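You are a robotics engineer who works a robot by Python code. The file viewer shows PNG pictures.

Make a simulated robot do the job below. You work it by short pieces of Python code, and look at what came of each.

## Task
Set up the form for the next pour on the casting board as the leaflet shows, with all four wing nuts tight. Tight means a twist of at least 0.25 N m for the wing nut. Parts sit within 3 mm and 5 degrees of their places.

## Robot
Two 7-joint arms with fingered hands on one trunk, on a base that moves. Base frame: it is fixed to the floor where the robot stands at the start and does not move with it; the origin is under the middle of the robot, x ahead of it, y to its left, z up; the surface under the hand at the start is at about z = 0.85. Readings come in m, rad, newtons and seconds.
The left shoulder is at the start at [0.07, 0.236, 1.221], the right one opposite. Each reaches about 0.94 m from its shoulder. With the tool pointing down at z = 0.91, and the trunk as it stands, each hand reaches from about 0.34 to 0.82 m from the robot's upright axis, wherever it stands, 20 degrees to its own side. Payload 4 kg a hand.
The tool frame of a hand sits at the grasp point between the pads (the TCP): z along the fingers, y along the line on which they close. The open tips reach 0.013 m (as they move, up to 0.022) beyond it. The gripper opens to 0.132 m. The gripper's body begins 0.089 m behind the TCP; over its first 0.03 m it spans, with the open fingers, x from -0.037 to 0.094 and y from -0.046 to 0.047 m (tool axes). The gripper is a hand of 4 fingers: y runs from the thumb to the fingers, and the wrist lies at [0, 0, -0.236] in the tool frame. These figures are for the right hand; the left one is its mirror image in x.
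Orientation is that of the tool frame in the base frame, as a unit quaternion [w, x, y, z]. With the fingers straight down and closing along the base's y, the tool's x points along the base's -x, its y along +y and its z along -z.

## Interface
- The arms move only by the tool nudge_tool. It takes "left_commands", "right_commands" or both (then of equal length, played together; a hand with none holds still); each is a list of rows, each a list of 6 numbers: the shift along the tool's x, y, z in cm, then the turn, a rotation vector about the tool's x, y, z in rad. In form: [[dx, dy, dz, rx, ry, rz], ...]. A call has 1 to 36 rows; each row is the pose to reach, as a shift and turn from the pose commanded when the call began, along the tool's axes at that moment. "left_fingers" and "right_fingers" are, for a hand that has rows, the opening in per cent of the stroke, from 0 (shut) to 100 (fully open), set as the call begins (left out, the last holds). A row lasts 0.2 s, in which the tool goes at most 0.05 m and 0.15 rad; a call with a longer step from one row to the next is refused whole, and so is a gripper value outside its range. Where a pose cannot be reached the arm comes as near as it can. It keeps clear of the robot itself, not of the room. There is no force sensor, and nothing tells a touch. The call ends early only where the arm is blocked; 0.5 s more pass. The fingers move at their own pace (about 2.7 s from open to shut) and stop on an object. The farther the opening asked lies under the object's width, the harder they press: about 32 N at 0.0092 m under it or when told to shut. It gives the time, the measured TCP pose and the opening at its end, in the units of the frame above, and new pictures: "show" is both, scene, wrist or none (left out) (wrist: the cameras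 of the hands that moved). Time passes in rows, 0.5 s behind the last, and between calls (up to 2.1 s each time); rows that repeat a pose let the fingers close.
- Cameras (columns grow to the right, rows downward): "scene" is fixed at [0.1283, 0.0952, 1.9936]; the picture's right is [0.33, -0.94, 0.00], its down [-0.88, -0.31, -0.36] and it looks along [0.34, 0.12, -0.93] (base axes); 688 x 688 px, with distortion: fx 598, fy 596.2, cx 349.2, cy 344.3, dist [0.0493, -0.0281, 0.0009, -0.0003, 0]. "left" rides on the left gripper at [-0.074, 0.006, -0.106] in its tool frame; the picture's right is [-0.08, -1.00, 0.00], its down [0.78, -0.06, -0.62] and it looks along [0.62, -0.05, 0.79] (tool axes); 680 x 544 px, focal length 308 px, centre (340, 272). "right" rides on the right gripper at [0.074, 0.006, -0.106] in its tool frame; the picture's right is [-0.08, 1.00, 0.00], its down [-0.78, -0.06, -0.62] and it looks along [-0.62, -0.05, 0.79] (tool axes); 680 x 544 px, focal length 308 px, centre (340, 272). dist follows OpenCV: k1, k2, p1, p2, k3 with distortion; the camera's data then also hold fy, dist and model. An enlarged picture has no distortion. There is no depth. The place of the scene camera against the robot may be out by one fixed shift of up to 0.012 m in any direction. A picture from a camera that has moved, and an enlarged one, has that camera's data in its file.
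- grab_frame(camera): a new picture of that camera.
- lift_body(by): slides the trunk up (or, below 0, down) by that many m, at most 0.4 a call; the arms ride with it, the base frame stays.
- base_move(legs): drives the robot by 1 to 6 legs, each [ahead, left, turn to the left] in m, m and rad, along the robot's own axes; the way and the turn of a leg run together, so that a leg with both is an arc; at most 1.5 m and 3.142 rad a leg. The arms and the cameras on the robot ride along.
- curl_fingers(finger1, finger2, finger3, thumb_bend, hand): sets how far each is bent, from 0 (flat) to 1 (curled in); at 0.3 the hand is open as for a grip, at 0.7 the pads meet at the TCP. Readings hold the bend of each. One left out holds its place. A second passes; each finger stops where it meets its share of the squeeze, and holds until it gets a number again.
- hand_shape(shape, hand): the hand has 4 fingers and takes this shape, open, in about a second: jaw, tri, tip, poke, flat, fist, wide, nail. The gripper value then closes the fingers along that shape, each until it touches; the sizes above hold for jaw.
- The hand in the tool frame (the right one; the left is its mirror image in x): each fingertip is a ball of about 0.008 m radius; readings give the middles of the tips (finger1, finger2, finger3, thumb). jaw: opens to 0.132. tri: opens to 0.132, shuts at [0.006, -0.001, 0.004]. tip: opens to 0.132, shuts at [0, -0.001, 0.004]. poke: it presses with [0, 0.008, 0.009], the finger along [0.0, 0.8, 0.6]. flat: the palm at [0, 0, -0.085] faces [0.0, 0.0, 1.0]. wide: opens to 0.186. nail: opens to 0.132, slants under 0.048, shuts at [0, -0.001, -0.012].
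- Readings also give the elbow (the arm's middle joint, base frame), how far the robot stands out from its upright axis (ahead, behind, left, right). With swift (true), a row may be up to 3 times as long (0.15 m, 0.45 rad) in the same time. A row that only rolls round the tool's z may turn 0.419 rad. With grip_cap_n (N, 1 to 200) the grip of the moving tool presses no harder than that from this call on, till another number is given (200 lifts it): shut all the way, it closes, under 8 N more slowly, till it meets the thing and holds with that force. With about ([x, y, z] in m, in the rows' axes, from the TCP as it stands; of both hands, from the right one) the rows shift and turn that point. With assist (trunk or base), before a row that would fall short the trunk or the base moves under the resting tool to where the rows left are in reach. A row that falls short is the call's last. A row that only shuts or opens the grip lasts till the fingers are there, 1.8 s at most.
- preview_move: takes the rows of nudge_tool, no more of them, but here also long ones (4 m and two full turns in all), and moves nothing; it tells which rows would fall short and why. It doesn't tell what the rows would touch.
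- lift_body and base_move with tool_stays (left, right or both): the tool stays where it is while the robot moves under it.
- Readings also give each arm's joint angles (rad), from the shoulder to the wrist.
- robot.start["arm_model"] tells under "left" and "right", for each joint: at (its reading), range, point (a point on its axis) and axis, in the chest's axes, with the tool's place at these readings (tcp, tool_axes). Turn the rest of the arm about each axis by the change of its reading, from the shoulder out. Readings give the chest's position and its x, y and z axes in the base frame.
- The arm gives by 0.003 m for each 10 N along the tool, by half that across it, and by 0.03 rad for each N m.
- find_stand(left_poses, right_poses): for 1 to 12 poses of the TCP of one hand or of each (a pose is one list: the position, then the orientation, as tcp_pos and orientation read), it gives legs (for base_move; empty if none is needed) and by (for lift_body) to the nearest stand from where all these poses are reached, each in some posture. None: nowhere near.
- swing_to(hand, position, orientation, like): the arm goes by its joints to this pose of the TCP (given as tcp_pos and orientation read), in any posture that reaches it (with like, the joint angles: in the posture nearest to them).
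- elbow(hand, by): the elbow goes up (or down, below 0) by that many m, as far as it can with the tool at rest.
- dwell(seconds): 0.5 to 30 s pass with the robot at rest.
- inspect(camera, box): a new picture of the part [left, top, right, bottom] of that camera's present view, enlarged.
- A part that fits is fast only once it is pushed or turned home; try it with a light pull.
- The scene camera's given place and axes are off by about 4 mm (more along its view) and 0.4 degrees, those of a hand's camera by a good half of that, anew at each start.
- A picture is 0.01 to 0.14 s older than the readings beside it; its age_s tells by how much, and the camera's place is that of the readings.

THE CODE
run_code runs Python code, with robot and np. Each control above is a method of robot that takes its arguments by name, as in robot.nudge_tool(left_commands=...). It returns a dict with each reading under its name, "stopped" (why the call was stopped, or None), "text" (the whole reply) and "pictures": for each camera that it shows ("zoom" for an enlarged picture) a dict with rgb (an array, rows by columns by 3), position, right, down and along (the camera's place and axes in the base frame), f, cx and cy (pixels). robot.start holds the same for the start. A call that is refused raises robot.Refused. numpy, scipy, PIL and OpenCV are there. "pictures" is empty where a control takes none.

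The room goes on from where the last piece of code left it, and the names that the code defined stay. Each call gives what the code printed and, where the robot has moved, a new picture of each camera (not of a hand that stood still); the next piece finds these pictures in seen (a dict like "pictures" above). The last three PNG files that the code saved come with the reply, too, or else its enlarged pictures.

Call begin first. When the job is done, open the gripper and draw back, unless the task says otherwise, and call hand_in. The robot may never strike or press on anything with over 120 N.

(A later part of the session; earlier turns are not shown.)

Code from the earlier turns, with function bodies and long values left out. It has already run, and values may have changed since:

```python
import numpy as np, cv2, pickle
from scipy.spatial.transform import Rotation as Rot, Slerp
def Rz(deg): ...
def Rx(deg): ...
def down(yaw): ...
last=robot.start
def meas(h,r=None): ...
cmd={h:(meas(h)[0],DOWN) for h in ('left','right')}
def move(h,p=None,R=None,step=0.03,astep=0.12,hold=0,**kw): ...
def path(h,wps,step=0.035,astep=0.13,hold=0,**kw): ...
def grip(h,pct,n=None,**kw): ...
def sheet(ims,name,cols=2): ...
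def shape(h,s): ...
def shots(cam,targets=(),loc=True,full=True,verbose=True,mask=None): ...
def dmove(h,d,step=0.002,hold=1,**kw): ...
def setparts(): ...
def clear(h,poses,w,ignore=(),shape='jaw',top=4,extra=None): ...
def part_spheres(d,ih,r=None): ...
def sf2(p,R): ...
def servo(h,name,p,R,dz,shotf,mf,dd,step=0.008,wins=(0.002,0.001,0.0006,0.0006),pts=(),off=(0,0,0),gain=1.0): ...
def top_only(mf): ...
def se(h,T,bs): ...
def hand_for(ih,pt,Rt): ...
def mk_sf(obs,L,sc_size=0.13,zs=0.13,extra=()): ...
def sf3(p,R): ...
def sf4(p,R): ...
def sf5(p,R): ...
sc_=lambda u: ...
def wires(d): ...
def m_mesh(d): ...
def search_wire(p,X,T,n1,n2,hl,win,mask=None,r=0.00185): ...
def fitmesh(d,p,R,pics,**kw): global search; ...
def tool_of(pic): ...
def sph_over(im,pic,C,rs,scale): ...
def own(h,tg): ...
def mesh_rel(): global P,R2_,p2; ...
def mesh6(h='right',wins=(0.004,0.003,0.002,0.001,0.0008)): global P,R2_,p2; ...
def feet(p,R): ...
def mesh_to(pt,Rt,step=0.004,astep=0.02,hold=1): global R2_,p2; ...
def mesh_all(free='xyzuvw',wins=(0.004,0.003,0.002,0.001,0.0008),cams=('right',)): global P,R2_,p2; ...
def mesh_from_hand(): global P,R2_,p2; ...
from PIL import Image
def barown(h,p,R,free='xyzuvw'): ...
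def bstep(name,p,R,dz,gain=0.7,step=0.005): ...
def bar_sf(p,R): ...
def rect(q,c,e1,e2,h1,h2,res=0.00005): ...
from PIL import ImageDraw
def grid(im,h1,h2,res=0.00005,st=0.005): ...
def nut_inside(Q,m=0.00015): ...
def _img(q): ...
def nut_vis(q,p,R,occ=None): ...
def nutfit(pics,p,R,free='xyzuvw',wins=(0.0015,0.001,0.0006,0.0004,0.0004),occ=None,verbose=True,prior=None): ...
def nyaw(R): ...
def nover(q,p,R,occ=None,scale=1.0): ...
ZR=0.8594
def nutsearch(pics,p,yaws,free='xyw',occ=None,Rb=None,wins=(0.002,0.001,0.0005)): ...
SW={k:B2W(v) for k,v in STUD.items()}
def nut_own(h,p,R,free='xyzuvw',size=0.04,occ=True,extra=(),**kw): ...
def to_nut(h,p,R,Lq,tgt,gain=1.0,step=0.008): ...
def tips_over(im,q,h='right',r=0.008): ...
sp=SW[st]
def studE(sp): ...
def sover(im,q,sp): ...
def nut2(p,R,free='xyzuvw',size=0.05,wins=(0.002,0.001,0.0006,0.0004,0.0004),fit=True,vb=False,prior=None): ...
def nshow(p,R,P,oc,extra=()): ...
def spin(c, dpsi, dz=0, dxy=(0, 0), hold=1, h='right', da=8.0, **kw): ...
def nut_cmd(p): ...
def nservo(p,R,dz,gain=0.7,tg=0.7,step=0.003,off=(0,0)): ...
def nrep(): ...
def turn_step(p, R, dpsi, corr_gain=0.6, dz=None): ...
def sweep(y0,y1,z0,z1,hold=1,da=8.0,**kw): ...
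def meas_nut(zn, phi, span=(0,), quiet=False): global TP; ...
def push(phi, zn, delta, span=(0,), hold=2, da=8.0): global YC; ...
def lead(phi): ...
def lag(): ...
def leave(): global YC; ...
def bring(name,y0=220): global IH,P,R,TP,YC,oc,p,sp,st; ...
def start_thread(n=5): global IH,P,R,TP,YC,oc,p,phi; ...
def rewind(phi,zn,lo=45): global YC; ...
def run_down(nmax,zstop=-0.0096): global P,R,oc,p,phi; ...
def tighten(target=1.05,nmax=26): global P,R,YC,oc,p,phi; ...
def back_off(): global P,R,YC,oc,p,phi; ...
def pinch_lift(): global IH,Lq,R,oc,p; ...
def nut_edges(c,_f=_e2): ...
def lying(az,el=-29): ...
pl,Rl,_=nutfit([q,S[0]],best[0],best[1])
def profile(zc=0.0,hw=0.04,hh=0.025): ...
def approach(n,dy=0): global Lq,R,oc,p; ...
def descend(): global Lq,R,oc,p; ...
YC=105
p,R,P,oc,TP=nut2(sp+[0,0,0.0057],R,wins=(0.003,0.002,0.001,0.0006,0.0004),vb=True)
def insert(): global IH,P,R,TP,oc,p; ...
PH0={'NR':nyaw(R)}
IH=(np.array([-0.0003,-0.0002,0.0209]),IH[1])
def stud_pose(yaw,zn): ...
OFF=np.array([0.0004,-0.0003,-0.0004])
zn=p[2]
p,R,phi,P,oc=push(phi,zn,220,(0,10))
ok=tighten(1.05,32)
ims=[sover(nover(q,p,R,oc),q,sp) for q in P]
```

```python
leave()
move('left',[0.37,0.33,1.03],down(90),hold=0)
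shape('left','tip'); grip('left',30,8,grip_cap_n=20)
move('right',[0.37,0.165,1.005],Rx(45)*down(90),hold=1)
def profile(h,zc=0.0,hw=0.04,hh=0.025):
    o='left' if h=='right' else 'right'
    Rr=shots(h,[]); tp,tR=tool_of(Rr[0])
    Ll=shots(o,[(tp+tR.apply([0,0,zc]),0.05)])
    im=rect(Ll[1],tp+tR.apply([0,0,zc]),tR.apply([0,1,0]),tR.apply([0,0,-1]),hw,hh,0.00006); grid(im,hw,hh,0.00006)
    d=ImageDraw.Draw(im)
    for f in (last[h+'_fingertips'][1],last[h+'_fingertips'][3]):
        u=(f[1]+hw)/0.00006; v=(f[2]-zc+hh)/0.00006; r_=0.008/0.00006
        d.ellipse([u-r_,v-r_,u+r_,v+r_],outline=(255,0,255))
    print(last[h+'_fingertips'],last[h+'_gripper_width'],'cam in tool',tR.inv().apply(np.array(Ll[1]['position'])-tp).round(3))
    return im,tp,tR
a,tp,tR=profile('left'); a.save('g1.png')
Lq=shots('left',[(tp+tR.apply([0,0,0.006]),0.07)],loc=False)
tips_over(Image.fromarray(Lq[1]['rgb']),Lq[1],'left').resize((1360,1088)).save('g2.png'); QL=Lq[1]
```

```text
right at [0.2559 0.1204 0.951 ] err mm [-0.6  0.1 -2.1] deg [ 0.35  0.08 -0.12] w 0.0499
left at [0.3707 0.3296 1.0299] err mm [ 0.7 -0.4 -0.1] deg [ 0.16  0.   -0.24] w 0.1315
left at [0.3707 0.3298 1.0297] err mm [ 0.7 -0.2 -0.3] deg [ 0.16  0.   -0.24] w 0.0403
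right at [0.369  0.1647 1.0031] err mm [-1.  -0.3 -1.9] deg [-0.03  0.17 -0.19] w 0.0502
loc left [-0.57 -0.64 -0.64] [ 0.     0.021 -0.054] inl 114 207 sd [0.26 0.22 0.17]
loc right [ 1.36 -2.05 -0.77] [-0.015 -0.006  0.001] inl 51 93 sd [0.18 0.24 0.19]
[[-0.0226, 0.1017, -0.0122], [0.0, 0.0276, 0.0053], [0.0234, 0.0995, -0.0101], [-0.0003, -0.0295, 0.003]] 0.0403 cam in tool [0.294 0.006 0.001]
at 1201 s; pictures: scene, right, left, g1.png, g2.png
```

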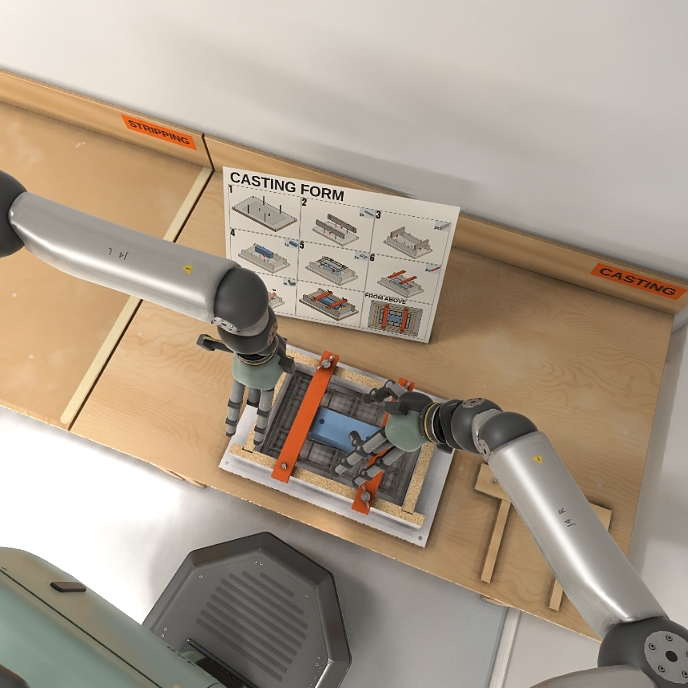

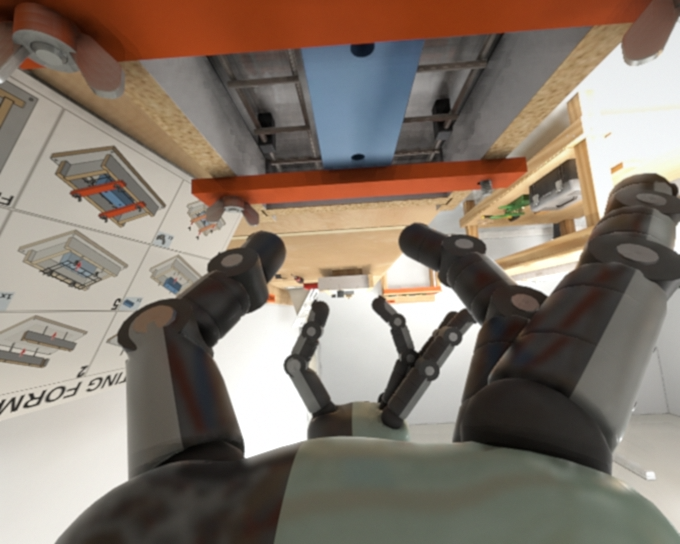

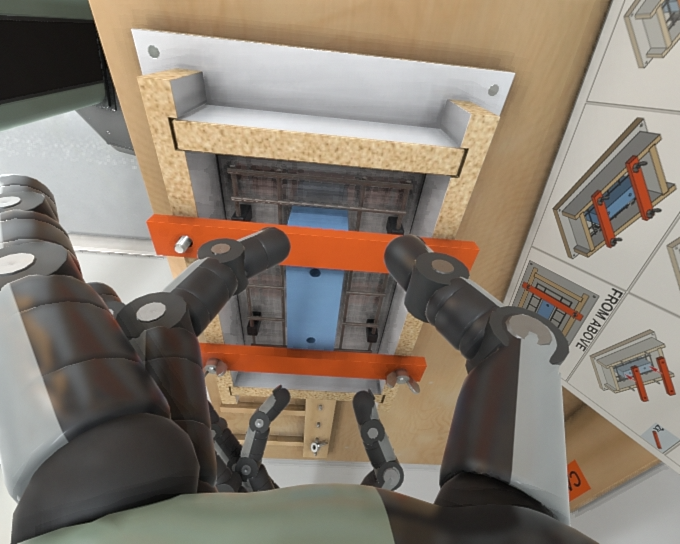

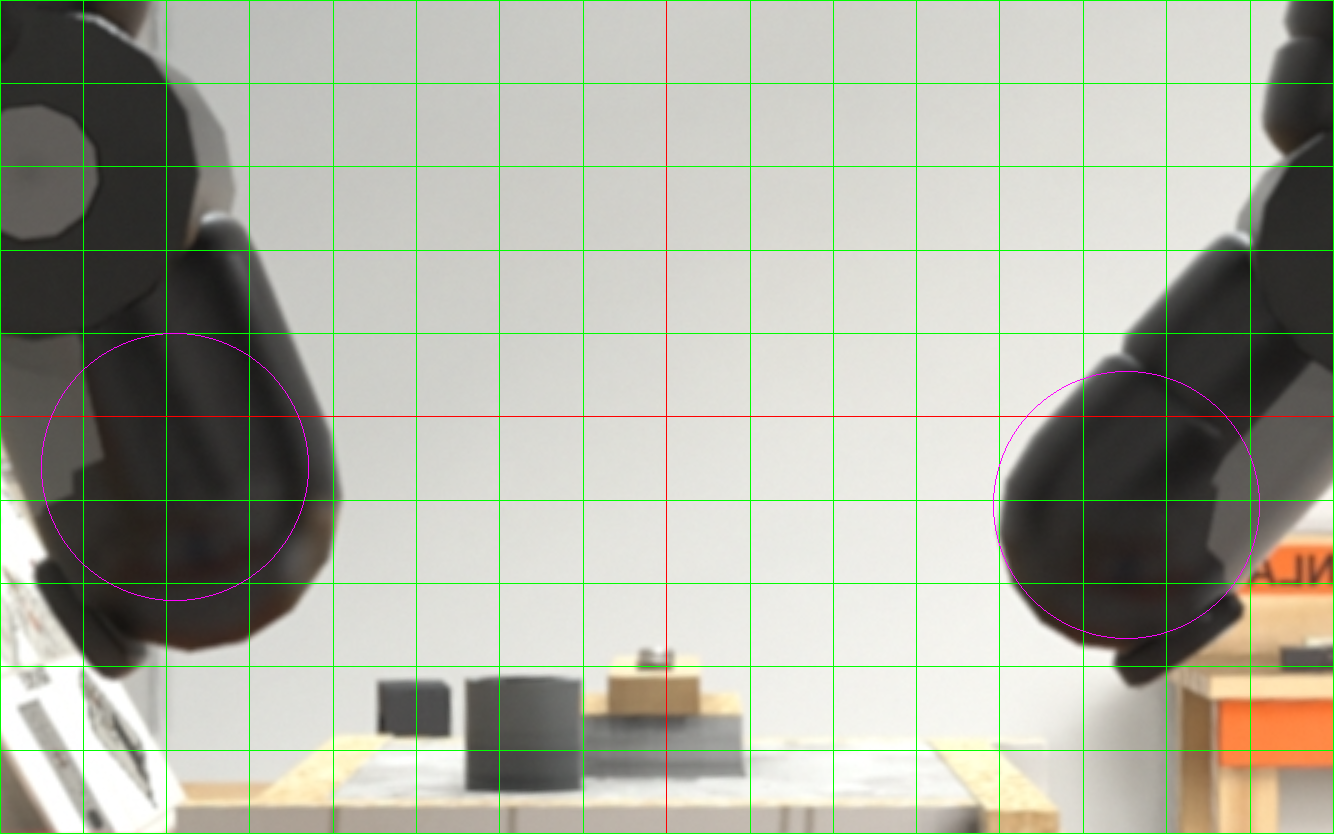

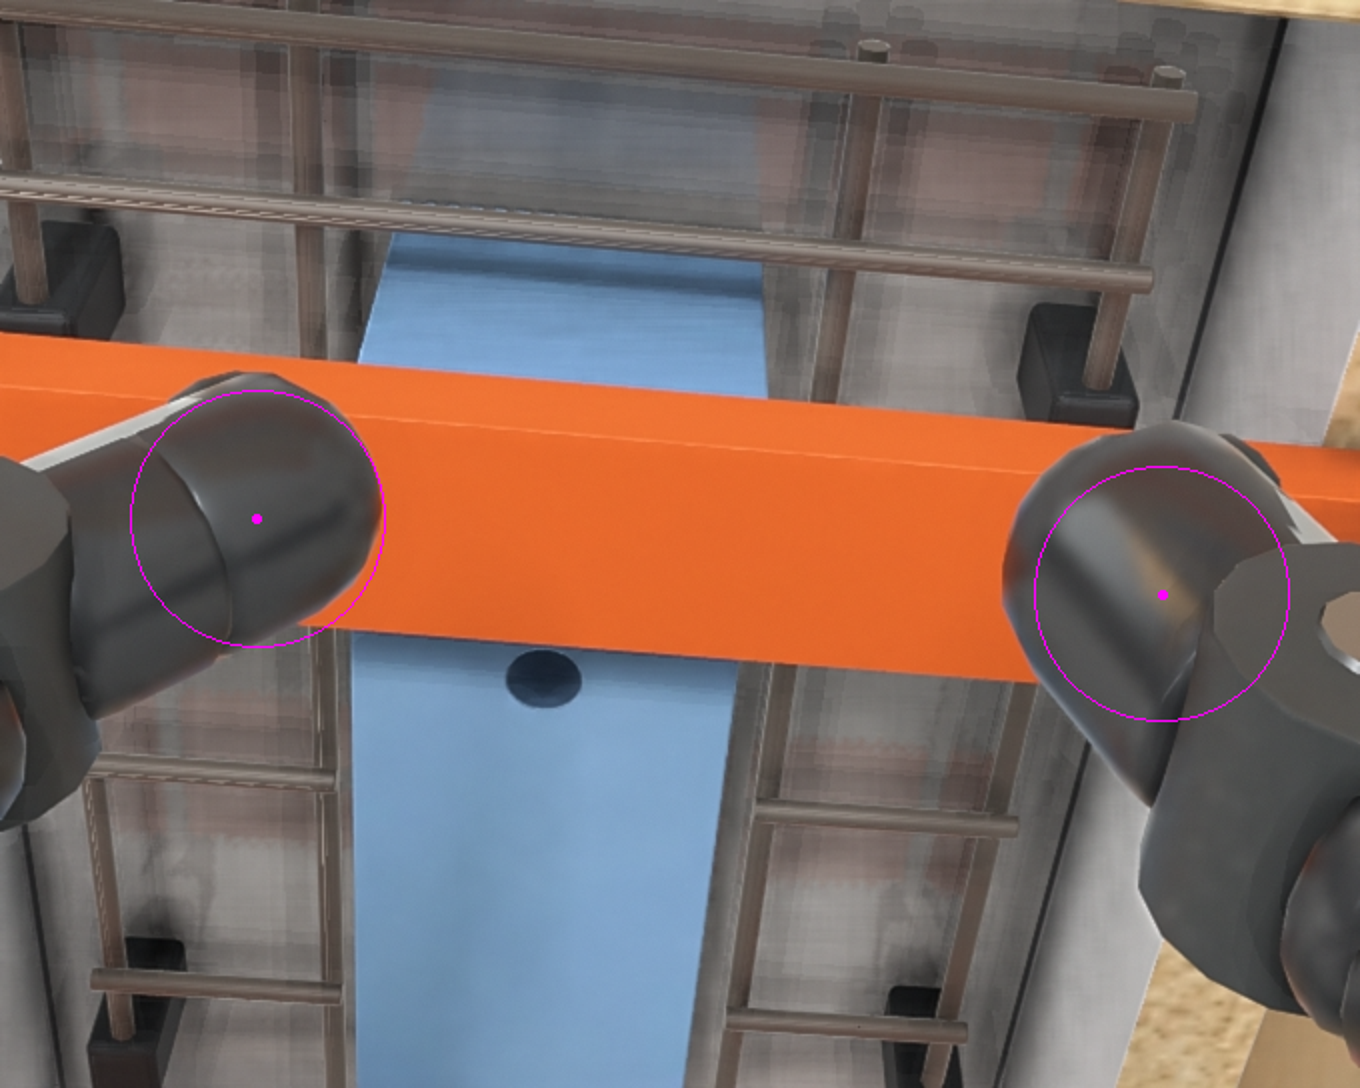

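```python
move('left',[0.36,0.45,1.05],down(90),hold=0)
ht=pl+Rl.apply([0,0,0.010]); az=np.degrees(np.arctan2(*Rl.apply([0,0,1])[1::-1])); yg=az+90; print(ht,az,yg)
move('right',[0.37,0.10,1.04],down(70),hold=0,fingers=18,grip_cap_n=20)
path('right',[(np.array([ht[0],ht[1],0.99]),down(yg)),(ht+[-0.003,0.003,0.045],down(yg))],step=0.03,hold=2)
print(last['right_elbow'],last['right_gripper_width'])
HT=np.array([0,0,0.010])
def lie_own(p,R,free='xyzw',wins=(0.003,0.002,0.001,0.0005,0.0004),h='right',size=0.055):
    Lq=shots(h,[(p+R.apply([0,0,0.010]),size)],loc=False); tp,tR=tool_of(Lq[0])
    oc=finger_occ(h,tp,tR)
    p,R,sc=nutfit([Lq[1]],p,R,free=free,occ=oc,wins=wins)
    Rt_=tR.inv()*R
    print('  hub top in tool',(tR.inv().apply(p+R.apply(HT)-tp)*1e3).round(1),'axis',Rt_.apply([0,0,1]).round(3),'span',Rt_.apply([1,0,0]).round(3))
    return p,R,Lq,oc
def finger_occ(h,tp,tR):
    ft=np.array(last[h+'_fingertips'])+[0,0,0.002]; C_=list(ft); rr=[0.0085,0.0085,0.0085,0.0095]
    for f,dr in zip(ft,([0,.3,-.95],[0,.7,-.7],[0,.3,-.95],[0,-.45,-.89])):
        for s in (0.008,0.016,0.022,0.034): C_.append(f+np.array(dr)*s); rr.append(0.0095 if s<0.02 else 0.012)
    return (tp+tR.apply(np.array(C_)),rr)
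p,R,Lq,oc=lie_own(pl,Rl,'xyw',wins=(0.004,0.003,0.002,0.001,0.0005))
p,R,Lq,oc=lie_own(p,R,'xyzuvw')
sheet([tips_over(nover(Lq[1],p,R,oc),Lq[1]),Image.fromarray(Lq[0]['rgb'])],'s.png')
```

```text
left at [0.359  0.4496 1.0505] err mm [-1.  -0.4  0.5] deg [ 0.    0.   -0.16] w 0.0403
[ 0.3714 -0.2321  0.8669] -46.66750729537129 43.33249270462871
right at [0.3687 0.1011 1.0382] err mm [-1.3  1.1 -1.8] deg [-0.   0.   0.3] w 0.025
right at [ 0.3681 -0.2274  0.9106] err mm [-0.3  1.7 -1.3] deg [0.21 0.08 0.1 ] w 0.025
[0.1168, -0.2047, 1.3704] 0.025
nut [ 0.3658 -0.2252  0.8715] tilt [ 35.  -37.2] yaw 44.8 [(97, 147)] score 63.6 sd [0.03 0.03 0.19]
  hub top in tool [ 1.8 -4.9 43.6] axis [ 0.003 -0.893  0.449] span [-0.998  0.024  0.053]
nut [ 0.3659 -0.2252  0.8712] tilt [ 35.8 -36.9] yaw 44.3 [(112, 148)] score 74.6 sd [0.16 0.13 0.4  0.37 0.3  0.18]
  hub top in tool [ 1.7 -5.  43.7] axis [-0.01  -0.898  0.439] span [-1.     0.015  0.008]
at 1209 s; pictures: scene, right, left, s.png
```

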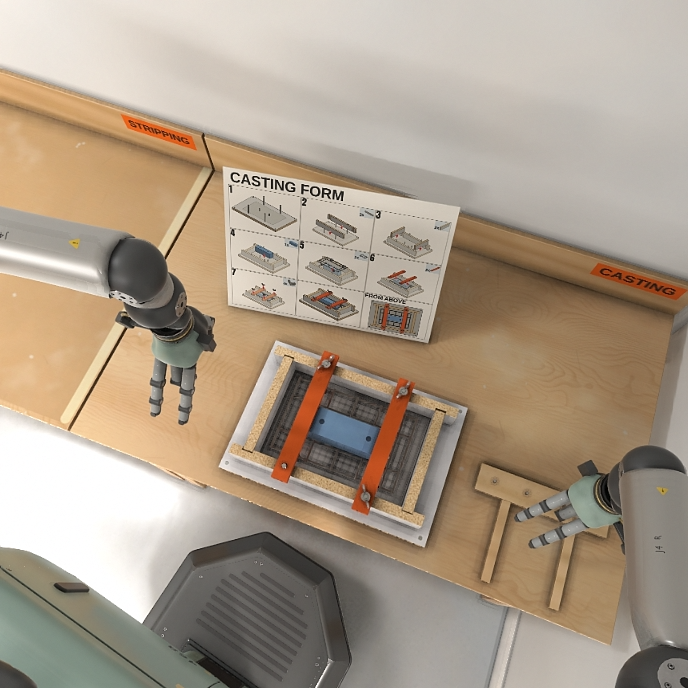

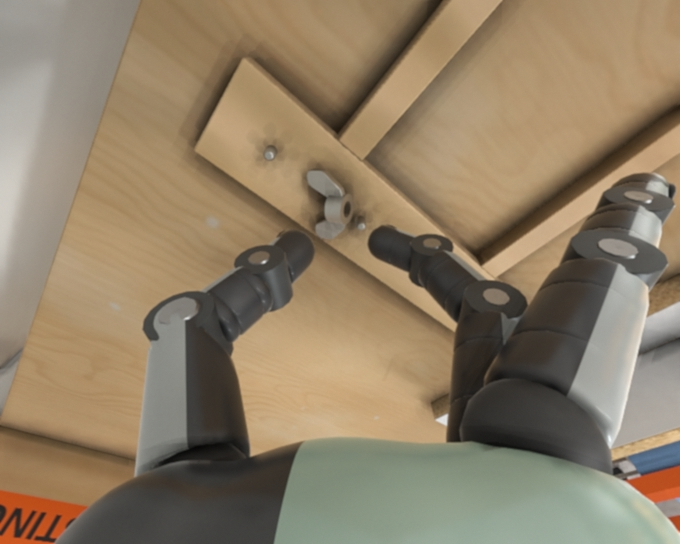

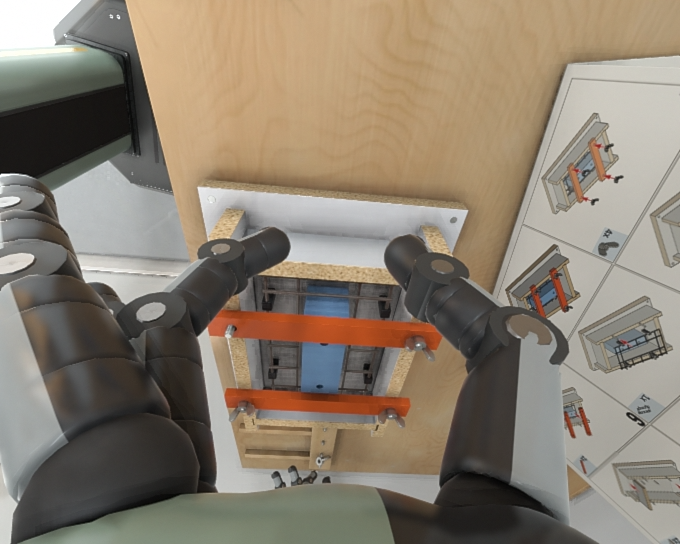

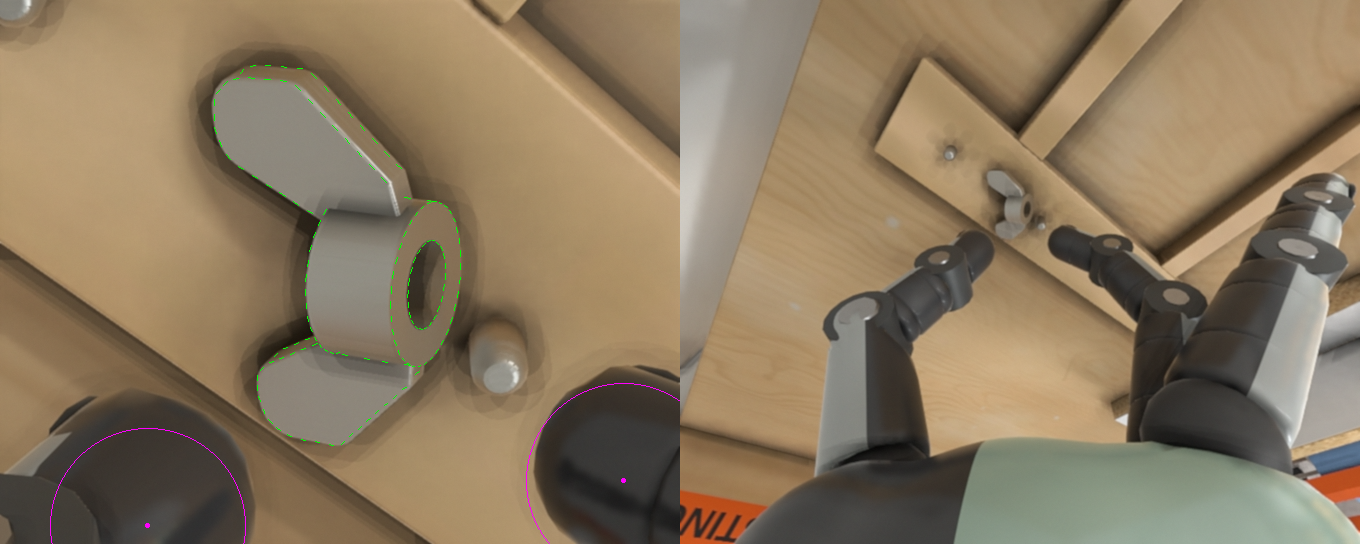

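```python
def to_ht(tgt,gain=0.8,step=0.006,h='right'):
    tp,tR=tool_of(Lq[0]); d=tR.inv().apply(p+R.apply(HT)-tp)-np.array(tgt); d[:2]*=gain
    move(h,cmd[h][0]+tR.apply(d),step=step,hold=2,verbose=False)
to_ht([0,-0.0038,0.026],1.0)
p,R,Lq,oc=lie_own(p,R)
to_ht([0,-0.0038,0.015],0.7,0.004)
p,R,Lq,oc=lie_own(p,R)
to_ht([0,-0.0038,0.0108],0.6,0.002)
p,R,Lq,oc=lie_own(p,R)
print(last['right_fingertips'],meas('right')[0]-[0,0,ZR])
sheet([tips_over(nover(Lq[1],p,R,oc),Lq[1]),Image.fromarray(Lq[0]['rgb'])],'s.png')
```

```text
nut [ 0.3646 -0.2269  0.8723] tilt [ 35.8 -36.9] yaw 44.2 [(114, 148)] score 79.3 sd [0.13 0.11 0.29 0.16]
  hub top in tool [-0.1 -3.4 26.1] axis [-0.012 -0.898  0.44 ] span [-1.     0.016  0.007]
nut [ 0.3652 -0.2257  0.872 ] tilt [ 35.9 -36.8] yaw 44.4 [(106, 145)] score 76.7 sd [0.13 0.12 0.29 0.17]
  hub top in tool [ 0.2 -3.2 15.2] axis [-0.012 -0.898  0.44 ] span [-1.     0.017  0.008]
nut [ 0.3651 -0.225   0.871 ] tilt [ 35.8 -36.8] yaw 44.3 [(98, 145)] score 72.6 sd [0.14 0.12 0.29 0.17]
  hub top in tool [ 0.  -4.2 10.6] axis [-0.013 -0.899  0.437] span [-1.     0.017  0.006]
[[0.0233, 0.1024, -0.0119], [-0.0002, 0.0188, 0.0056], [-0.0235, 0.1029, -0.0114], [-0.0002, -0.0204, 0.0033]] [ 0.3672 -0.2297  0.0174]
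at 1213 s; pictures: scene, right, s.png
```

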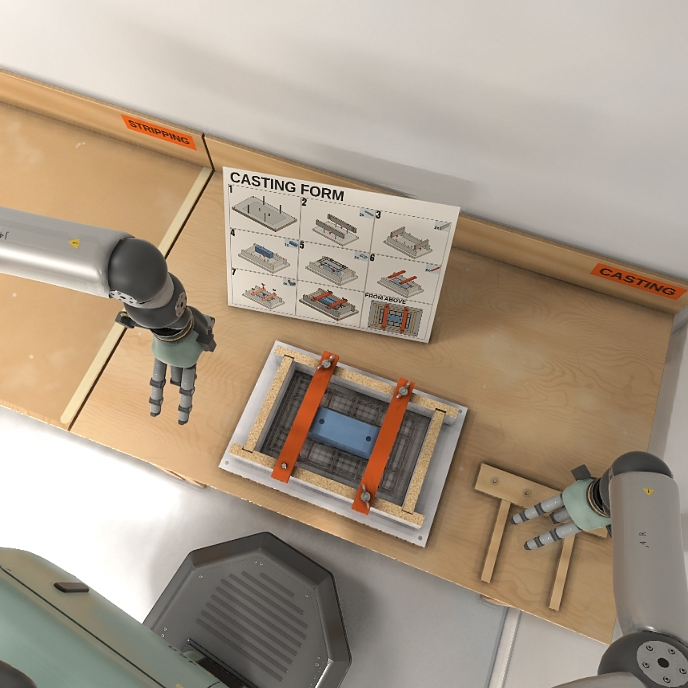

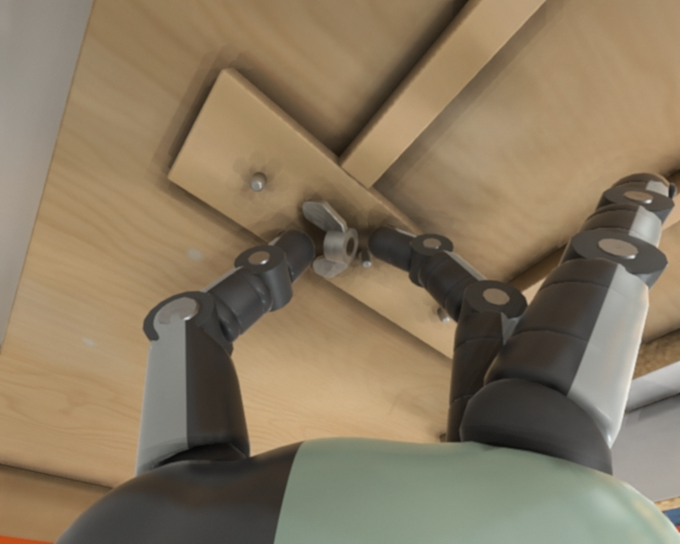

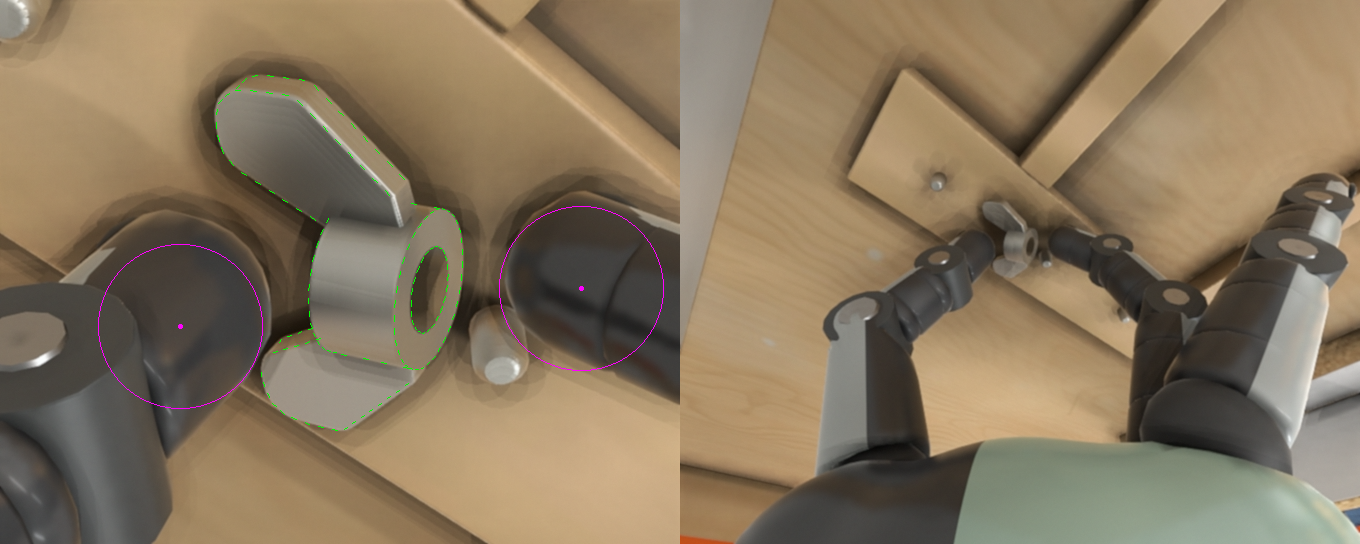

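```python
dmove('right',[0,0,-0.0006],step=0.001,hold=1,verbose=False)
grip('right',8,7,grip_cap_n=7)
print(last['right_fingertips'],last['right_gripper_width'])
def lie_search(p,R,h='right',rolls=(0,),pitches=(0,-10,-20,-28),shifts=((0,0,0),)):
    Lq=shots(h,[(p+R.apply([0,0,0.010]),0.055)],loc=False); tp,tR=tool_of(Lq[0]); oc=finger_occ(h,tp,tR); best=None
    c=p+R.apply([0,0,0.006])
    for a in pitches:
      for b in rolls:
        for s in shifts:
            R0_=Rot.from_rotvec(tR.apply([1,0,0])*np.radians(a))*R*Rz(b); p0=c+tR.apply(s)-R0_.apply([0,0,0.006])
            r=nutfit([Lq[1]],p0,R0_,occ=oc,wins=(0.002,0.001,0.0005),verbose=False)
            if best is None or r[2]>best[2]: best=r
    p,R,sc=nutfit([Lq[1]],best[0],best[1],occ=oc,wins=(0.0006,0.0004,0.0004))
    Rt_=tR.inv()*R
    print('  hub top in tool',(tR.inv().apply(p+R.apply(HT)-tp)*1e3).round(1),'axis',Rt_.apply([0,0,1]).round(3),'span',Rt_.apply([1,0,0]).round(3))
    return p,R,Lq,oc
p,R,Lq,oc=lie_search(p,R,pitches=(-25,-12,0,12,25),shifts=((0,0,0),(0,-0.002,0),(0,0.002,0)))
sheet([tips_over(nover(Lq[1],p,R,oc),Lq[1]),Image.fromarray(Lq[0]['rgb'])],'s.png')
```

```text
right at [ 0.367  -0.23    0.8765] err mm [-0.4  0.5 -1.6] deg [0.21 0.08 0.1 ] w 0.0102
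[[0.0226, 0.0892, -0.0026], [0.0004, 0.0114, 0.0045], [-0.0224, 0.0895, -0.0037], [-0.0003, -0.0148, 0.0035]] 0.0102
nut [ 0.3655 -0.2239  0.8673] tilt [ 39.2 -40.7] yaw 43.6 [(63, 98)] score 45.6 sd [0.25 0.2  0.49 0.51 0.49 0.25]
  hub top in tool [-1.2 -4.6 11.1] axis [-0.01  -0.988  0.154] span [-0.999  0.005 -0.032]
at 1216 s; pictures: scene, right, s.png
```

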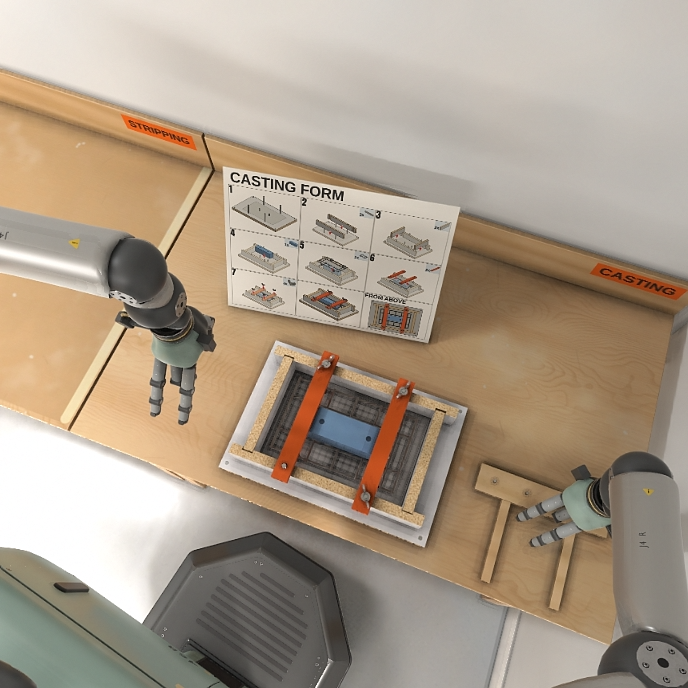

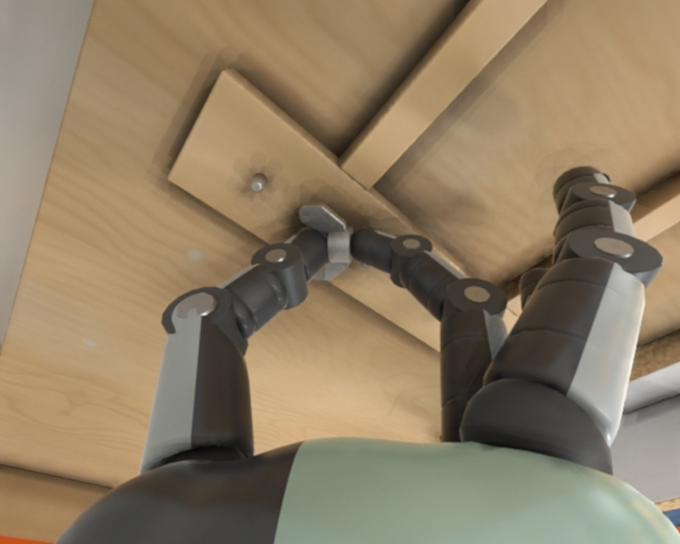

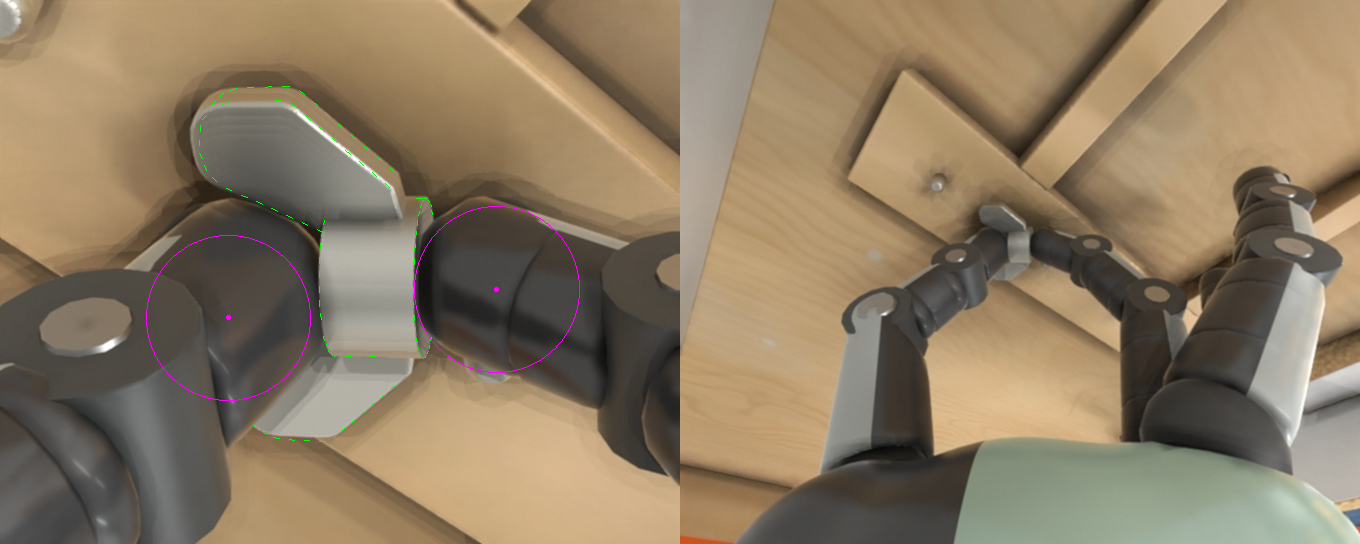

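```python
grip('right',0,6,grip_cap_n=7)
print(last['right_fingertips'],last['right_gripper_width'])
p,R,Lq,oc=lie_search(p,R,pitches=(-10,0,10),shifts=((0,0,0),(0,0,-0.002)))
ims=[tips_over(nover(Lq[1],p,R,oc),Lq[1])]
if 0.002<last['right_gripper_width']<0.011:
    dmove('right',[0,0,0.016],step=0.004,hold=2)
    p,R,Lq,oc=lie_search(p+[0,0,0.016],R,pitches=(-8,0,8),shifts=((0,0,0),))
    print(last['right_fingertips'],last['right_gripper_width'])
    ims+=[tips_over(nover(Lq[1],p,R,oc),Lq[1])]
sheet(ims,'s.png')
```

```text
right at [ 0.368  -0.2291  0.8763] err mm [ 0.6  1.4 -1.8] deg [0.21 0.08 0.1 ] w 0.0069
[[0.0236, 0.0785, 0.0035], [0.0002, 0.0091, 0.0034], [-0.023, 0.0786, 0.0036], [-0.0001, -0.0115, 0.0033]] 0.0069
nut [ 0.3635 -0.2252  0.8698] tilt [ 40. -41.] yaw 44.3 [(57, 91)] score 41.6 sd [0.28 0.22 0.59 0.59 0.45 0.4 ]
  hub top in tool [ 1.1 -4.4  6.5] axis [-0.017 -1.    -0.021] span [-1.     0.017  0.016]
right at [ 0.3667 -0.2302  0.8923] err mm [-0.7  0.3 -1.8] deg [0.21 0.08 0.1 ] w 0.0069
nut [ 0.3656 -0.2272  0.8849] tilt [ 40.2 -40.9] yaw 44.5 [(58, 89)] score 36.8 sd [0.29 0.24 0.63 0.6  0.46 0.42]
  hub top in tool [ 0.4 -4.5  7.6] axis [-0.02  -1.    -0.014] span [-1.     0.02   0.004]
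[[0.0228, 0.0781, 0.0027], [0.0002, 0.0091, 0.0034], [-0.0228, 0.0783, 0.0041], [-0.0001, -0.0115, 0.0033]] 0.0069
at 1218 s; pictures: scene, right, s.png
```

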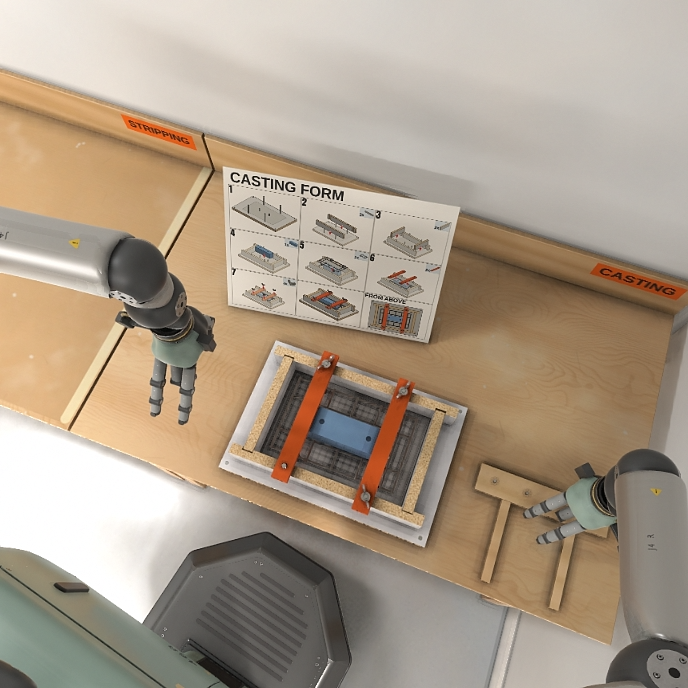

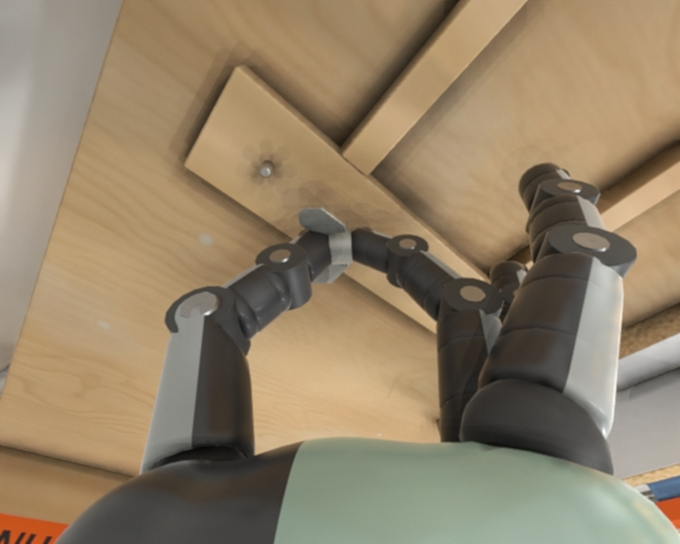

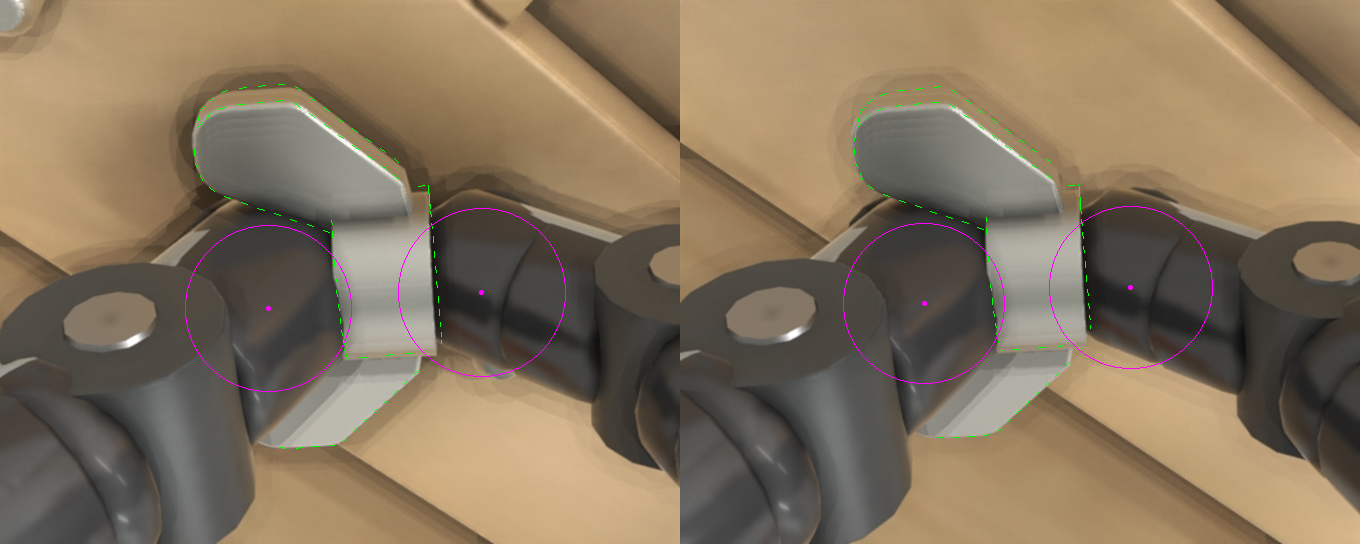

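```python
tp,tR=tool_of(Lq[0]); IHR=(np.array([0.0003,0.0055,0.007]),tR.inv()*R)   # nut origin in right tool
print(tR.inv().apply(p-tp))
for c in ([0.45,-0.06,0.975],[0.42,-0.05,0.98],[0.48,-0.04,0.975]):
    c=np.array(c); Rr_=Rx(45)*down(180); Rl_=Rx(-45)*down(90)
    se('right',[(c,Rr_)],[(-0.124,0.31,-0.2,1.38),(-0.124,0.31,-0.35,1.38)])
    se('left',[(c+Rl_.apply([0,0,-0.02]),Rl_),(c+Rl_.apply([0,0,-0.08]),Rl_)],[(-0.124,0.31,-0.2,1.38),(-0.124,0.31,-0.35,1.38)])
se('left',[(SW['NL']+[0,0,0.02],down(y)) for y in (60,90,135,180,270)],[(-0.124,0.31,-0.2,1.38),(-0.16,0.31,-0.2,1.38),(-0.16,0.28,-0.1,1.38)])
print(last['chest position'],last['robot x, y, heading'])
```

```text
[0.0006 0.0055 0.0077]
right (-0.124, 0.31, -0.2, 1.38) [(0.0, 0.28, 3, [0.17, -0.15, 1.34])]
right (-0.124, 0.31, -0.35, 1.38) [(0.0, 0.17, 3, [0.15, -0.1, 1.3])]
left (-0.124, 0.31, -0.2, 1.38) [(0.0, 0.34, 2, [0.3, 0.41, 1.27]), (0.0, 0.51, 2, [0.32, 0.47, 1.29])]
left (-0.124, 0.31, -0.35, 1.38) [(0.0, 0.6, 2, [0.34, 0.43, 1.26]), (0.0, 0.73, 5, [0.36, 0.48, 1.28])]
right (-0.124, 0.31, -0.2, 1.38) [(0.0, 0.35, 3, [0.14, -0.18, 1.35])]
right (-0.124, 0.31, -0.35, 1.38) [(0.0, 0.28, 3, [0.14, -0.14, 1.34])]
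left (-0.124, 0.31, -0.2, 1.38) [(0.0, 0.43, 2, [0.31, 0.44, 1.26]), (0.0, 0.58, 2, [0.32, 0.49, 1.28])]
left (-0.124, 0.31, -0.35, 1.38) [(0.0, 0.66, 2, [0.34, 0.45, 1.26]), (0.0, 0.73, 5, [0.36, 0.5, 1.28])]
right (-0.124, 0.31, -0.2, 1.38) [(0.0, 0.26, 3, [0.19, -0.12, 1.32])]
right (-0.124, 0.31, -0.35, 1.38) [(0.009, 0.07, 4, [0.16, -0.06, 1.26])]
left (-0.124, 0.31, -0.2, 1.38) [(0.0, 0.34, 2, [0.3, 0.41, 1.28]), (0.0, 0.53, 2, [0.32, 0.47, 1.29])]
left (-0.124, 0.31, -0.35, 1.38) [(0.0, 0.62, 2, [0.34, 0.44, 1.27]), (0.0, 0.71, 5, [0.36, 0.49, 1.29])]
left (-0.124, 0.31, -0.2, 1.38) [(0.0, 0.39, 3, [0.33, 0.49, 1.44]), (0.0, 0.43, 3, [0.34, 0.5, 1.43]), (0.0, 0.39, 5, [0.34, 0.5, 1.41]), (0.0, 0.34, 5, [0.34, 0.51, 1.4]), (0.0, 0.27, 7, [0.33, 0.49, 1.44])]
left (-0.16, 0.31, -0.2, 1.38) [(0.0, 0.37, 3, [0.3, 0.5, 1.44]), (0.0, 0.42, 3, [0.3, 0.5, 1.43]), (0.0, 0.4, 5, [0.3, 0.51, 1.41]), (0.0, 0.35, 5, [0.3, 0.52, 1.4]), (0.0, 0.18, 7, [0.3, 0.49, 1.44])]
left (-0.16, 0.28, -0.1, 1.38) [(0.0, 0.37, 3, [0.28, 0.5, 1.44]), (0.0, 0.41, 3, [0.28, 0.51, 1.43]), (0.0, 0.41, 5, [0.28, 0.51, 1.42]), (0.0, 0.35, 5, [0.28, 0.52, 1.4]), (0.0, 0.11, 7, [0.27, 0.49, 1.45])]
[-0.1128, 0.3137, 1.3937] [-0.1219, 0.3127, -0.202]
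at 1218 s; pictures: none, as the robot has not moved
```

```python
HO=np.array([0.43,-0.05,0.98]); Rr_=Rx(45)*down(180)
c0=cmd['right'][0]
path('right',[(np.array([c0[0],c0[1]+0.02,0.96]),cmd['right'][1]),(np.array([0.42,-0.09,0.99]),down(120)),(np.array([0.43,-0.06,0.99]),down(180)),(HO,Rr_)],step=0.02,astep=0.1,hold=2)
print(last['right_elbow'],last['right_gripper_width'])
Lr=shots('right',[(HO,0.06)],loc=False); tp,tR=tool_of(Lr[0])
p,R=tp+tR.apply(IHR[0]),tR*IHR[1]
p,R,Lq,oc=lie_search(p,R,pitches=(0,),shifts=((0,0,0),))
print('nut',p,R.apply([0,0,1]),R.apply([1,0,0]))
def left_for(p,R,d):
    z=-R.apply([0,0,1]); y=R.apply([1,0,0]); 
    if y[0]>0: y=-y
    Rt=Rot.from_matrix(np.c_[np.cross(y,z),y,z])
    return p-Rt.apply([-0.0006,0.0003,d]),Rt
hp,hR=left_for(p,R,0.070); print(hp,(hR*(Rx(-45)*down(90)).inv()).as_rotvec(degrees=True))
path('left',[(np.array([0.42,0.22,1.08]),Rx(-25)*down(90)),(hp+hR.apply([0,0,-0.04]),hR),(hp,hR)],step=0.025,hold=2,fingers=39)
Ll=shots('left',[(p+R.apply([0,0,0.012]),0.06)],loc=False)
sheet([nover(Ll[1],p,R),Image.fromarray(Ll[0]['rgb'])],'s.png')
```

```text
right at [ 0.4285 -0.0493  0.9807] err mm [-1.5  0.7  0.7] deg [-0.23  0.11  0.04] w 0.007
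[0.1522, -0.17, 1.3523] 0.007
nut [ 0.43   -0.0457  0.9717] tilt [-1.8 38.7] yaw -178.5 [(45, 89)] score 28.7 sd [0.39 0.51 0.47 0.93 0.53 0.88]
  hub top in tool [ 0.4 -5.   7.2] axis [-0.034 -0.998 -0.044] span [-0.999  0.034 -0.003]
nut [ 0.43   -0.0457  0.9717] [-0.0322  0.676   0.7362] [-0.9995 -0.0268 -0.0191]
[0.4281 0.0011 1.0237] [ 2.4345 -1.0622  1.5569]
left at [ 0.4272 -0.0019  1.0241] err mm [-0.9 -3.   0.4] deg [ 0.29 -0.3  -0.2 ] w 0.0513
at 1232 s; pictures: scene, right, left, s.png
```

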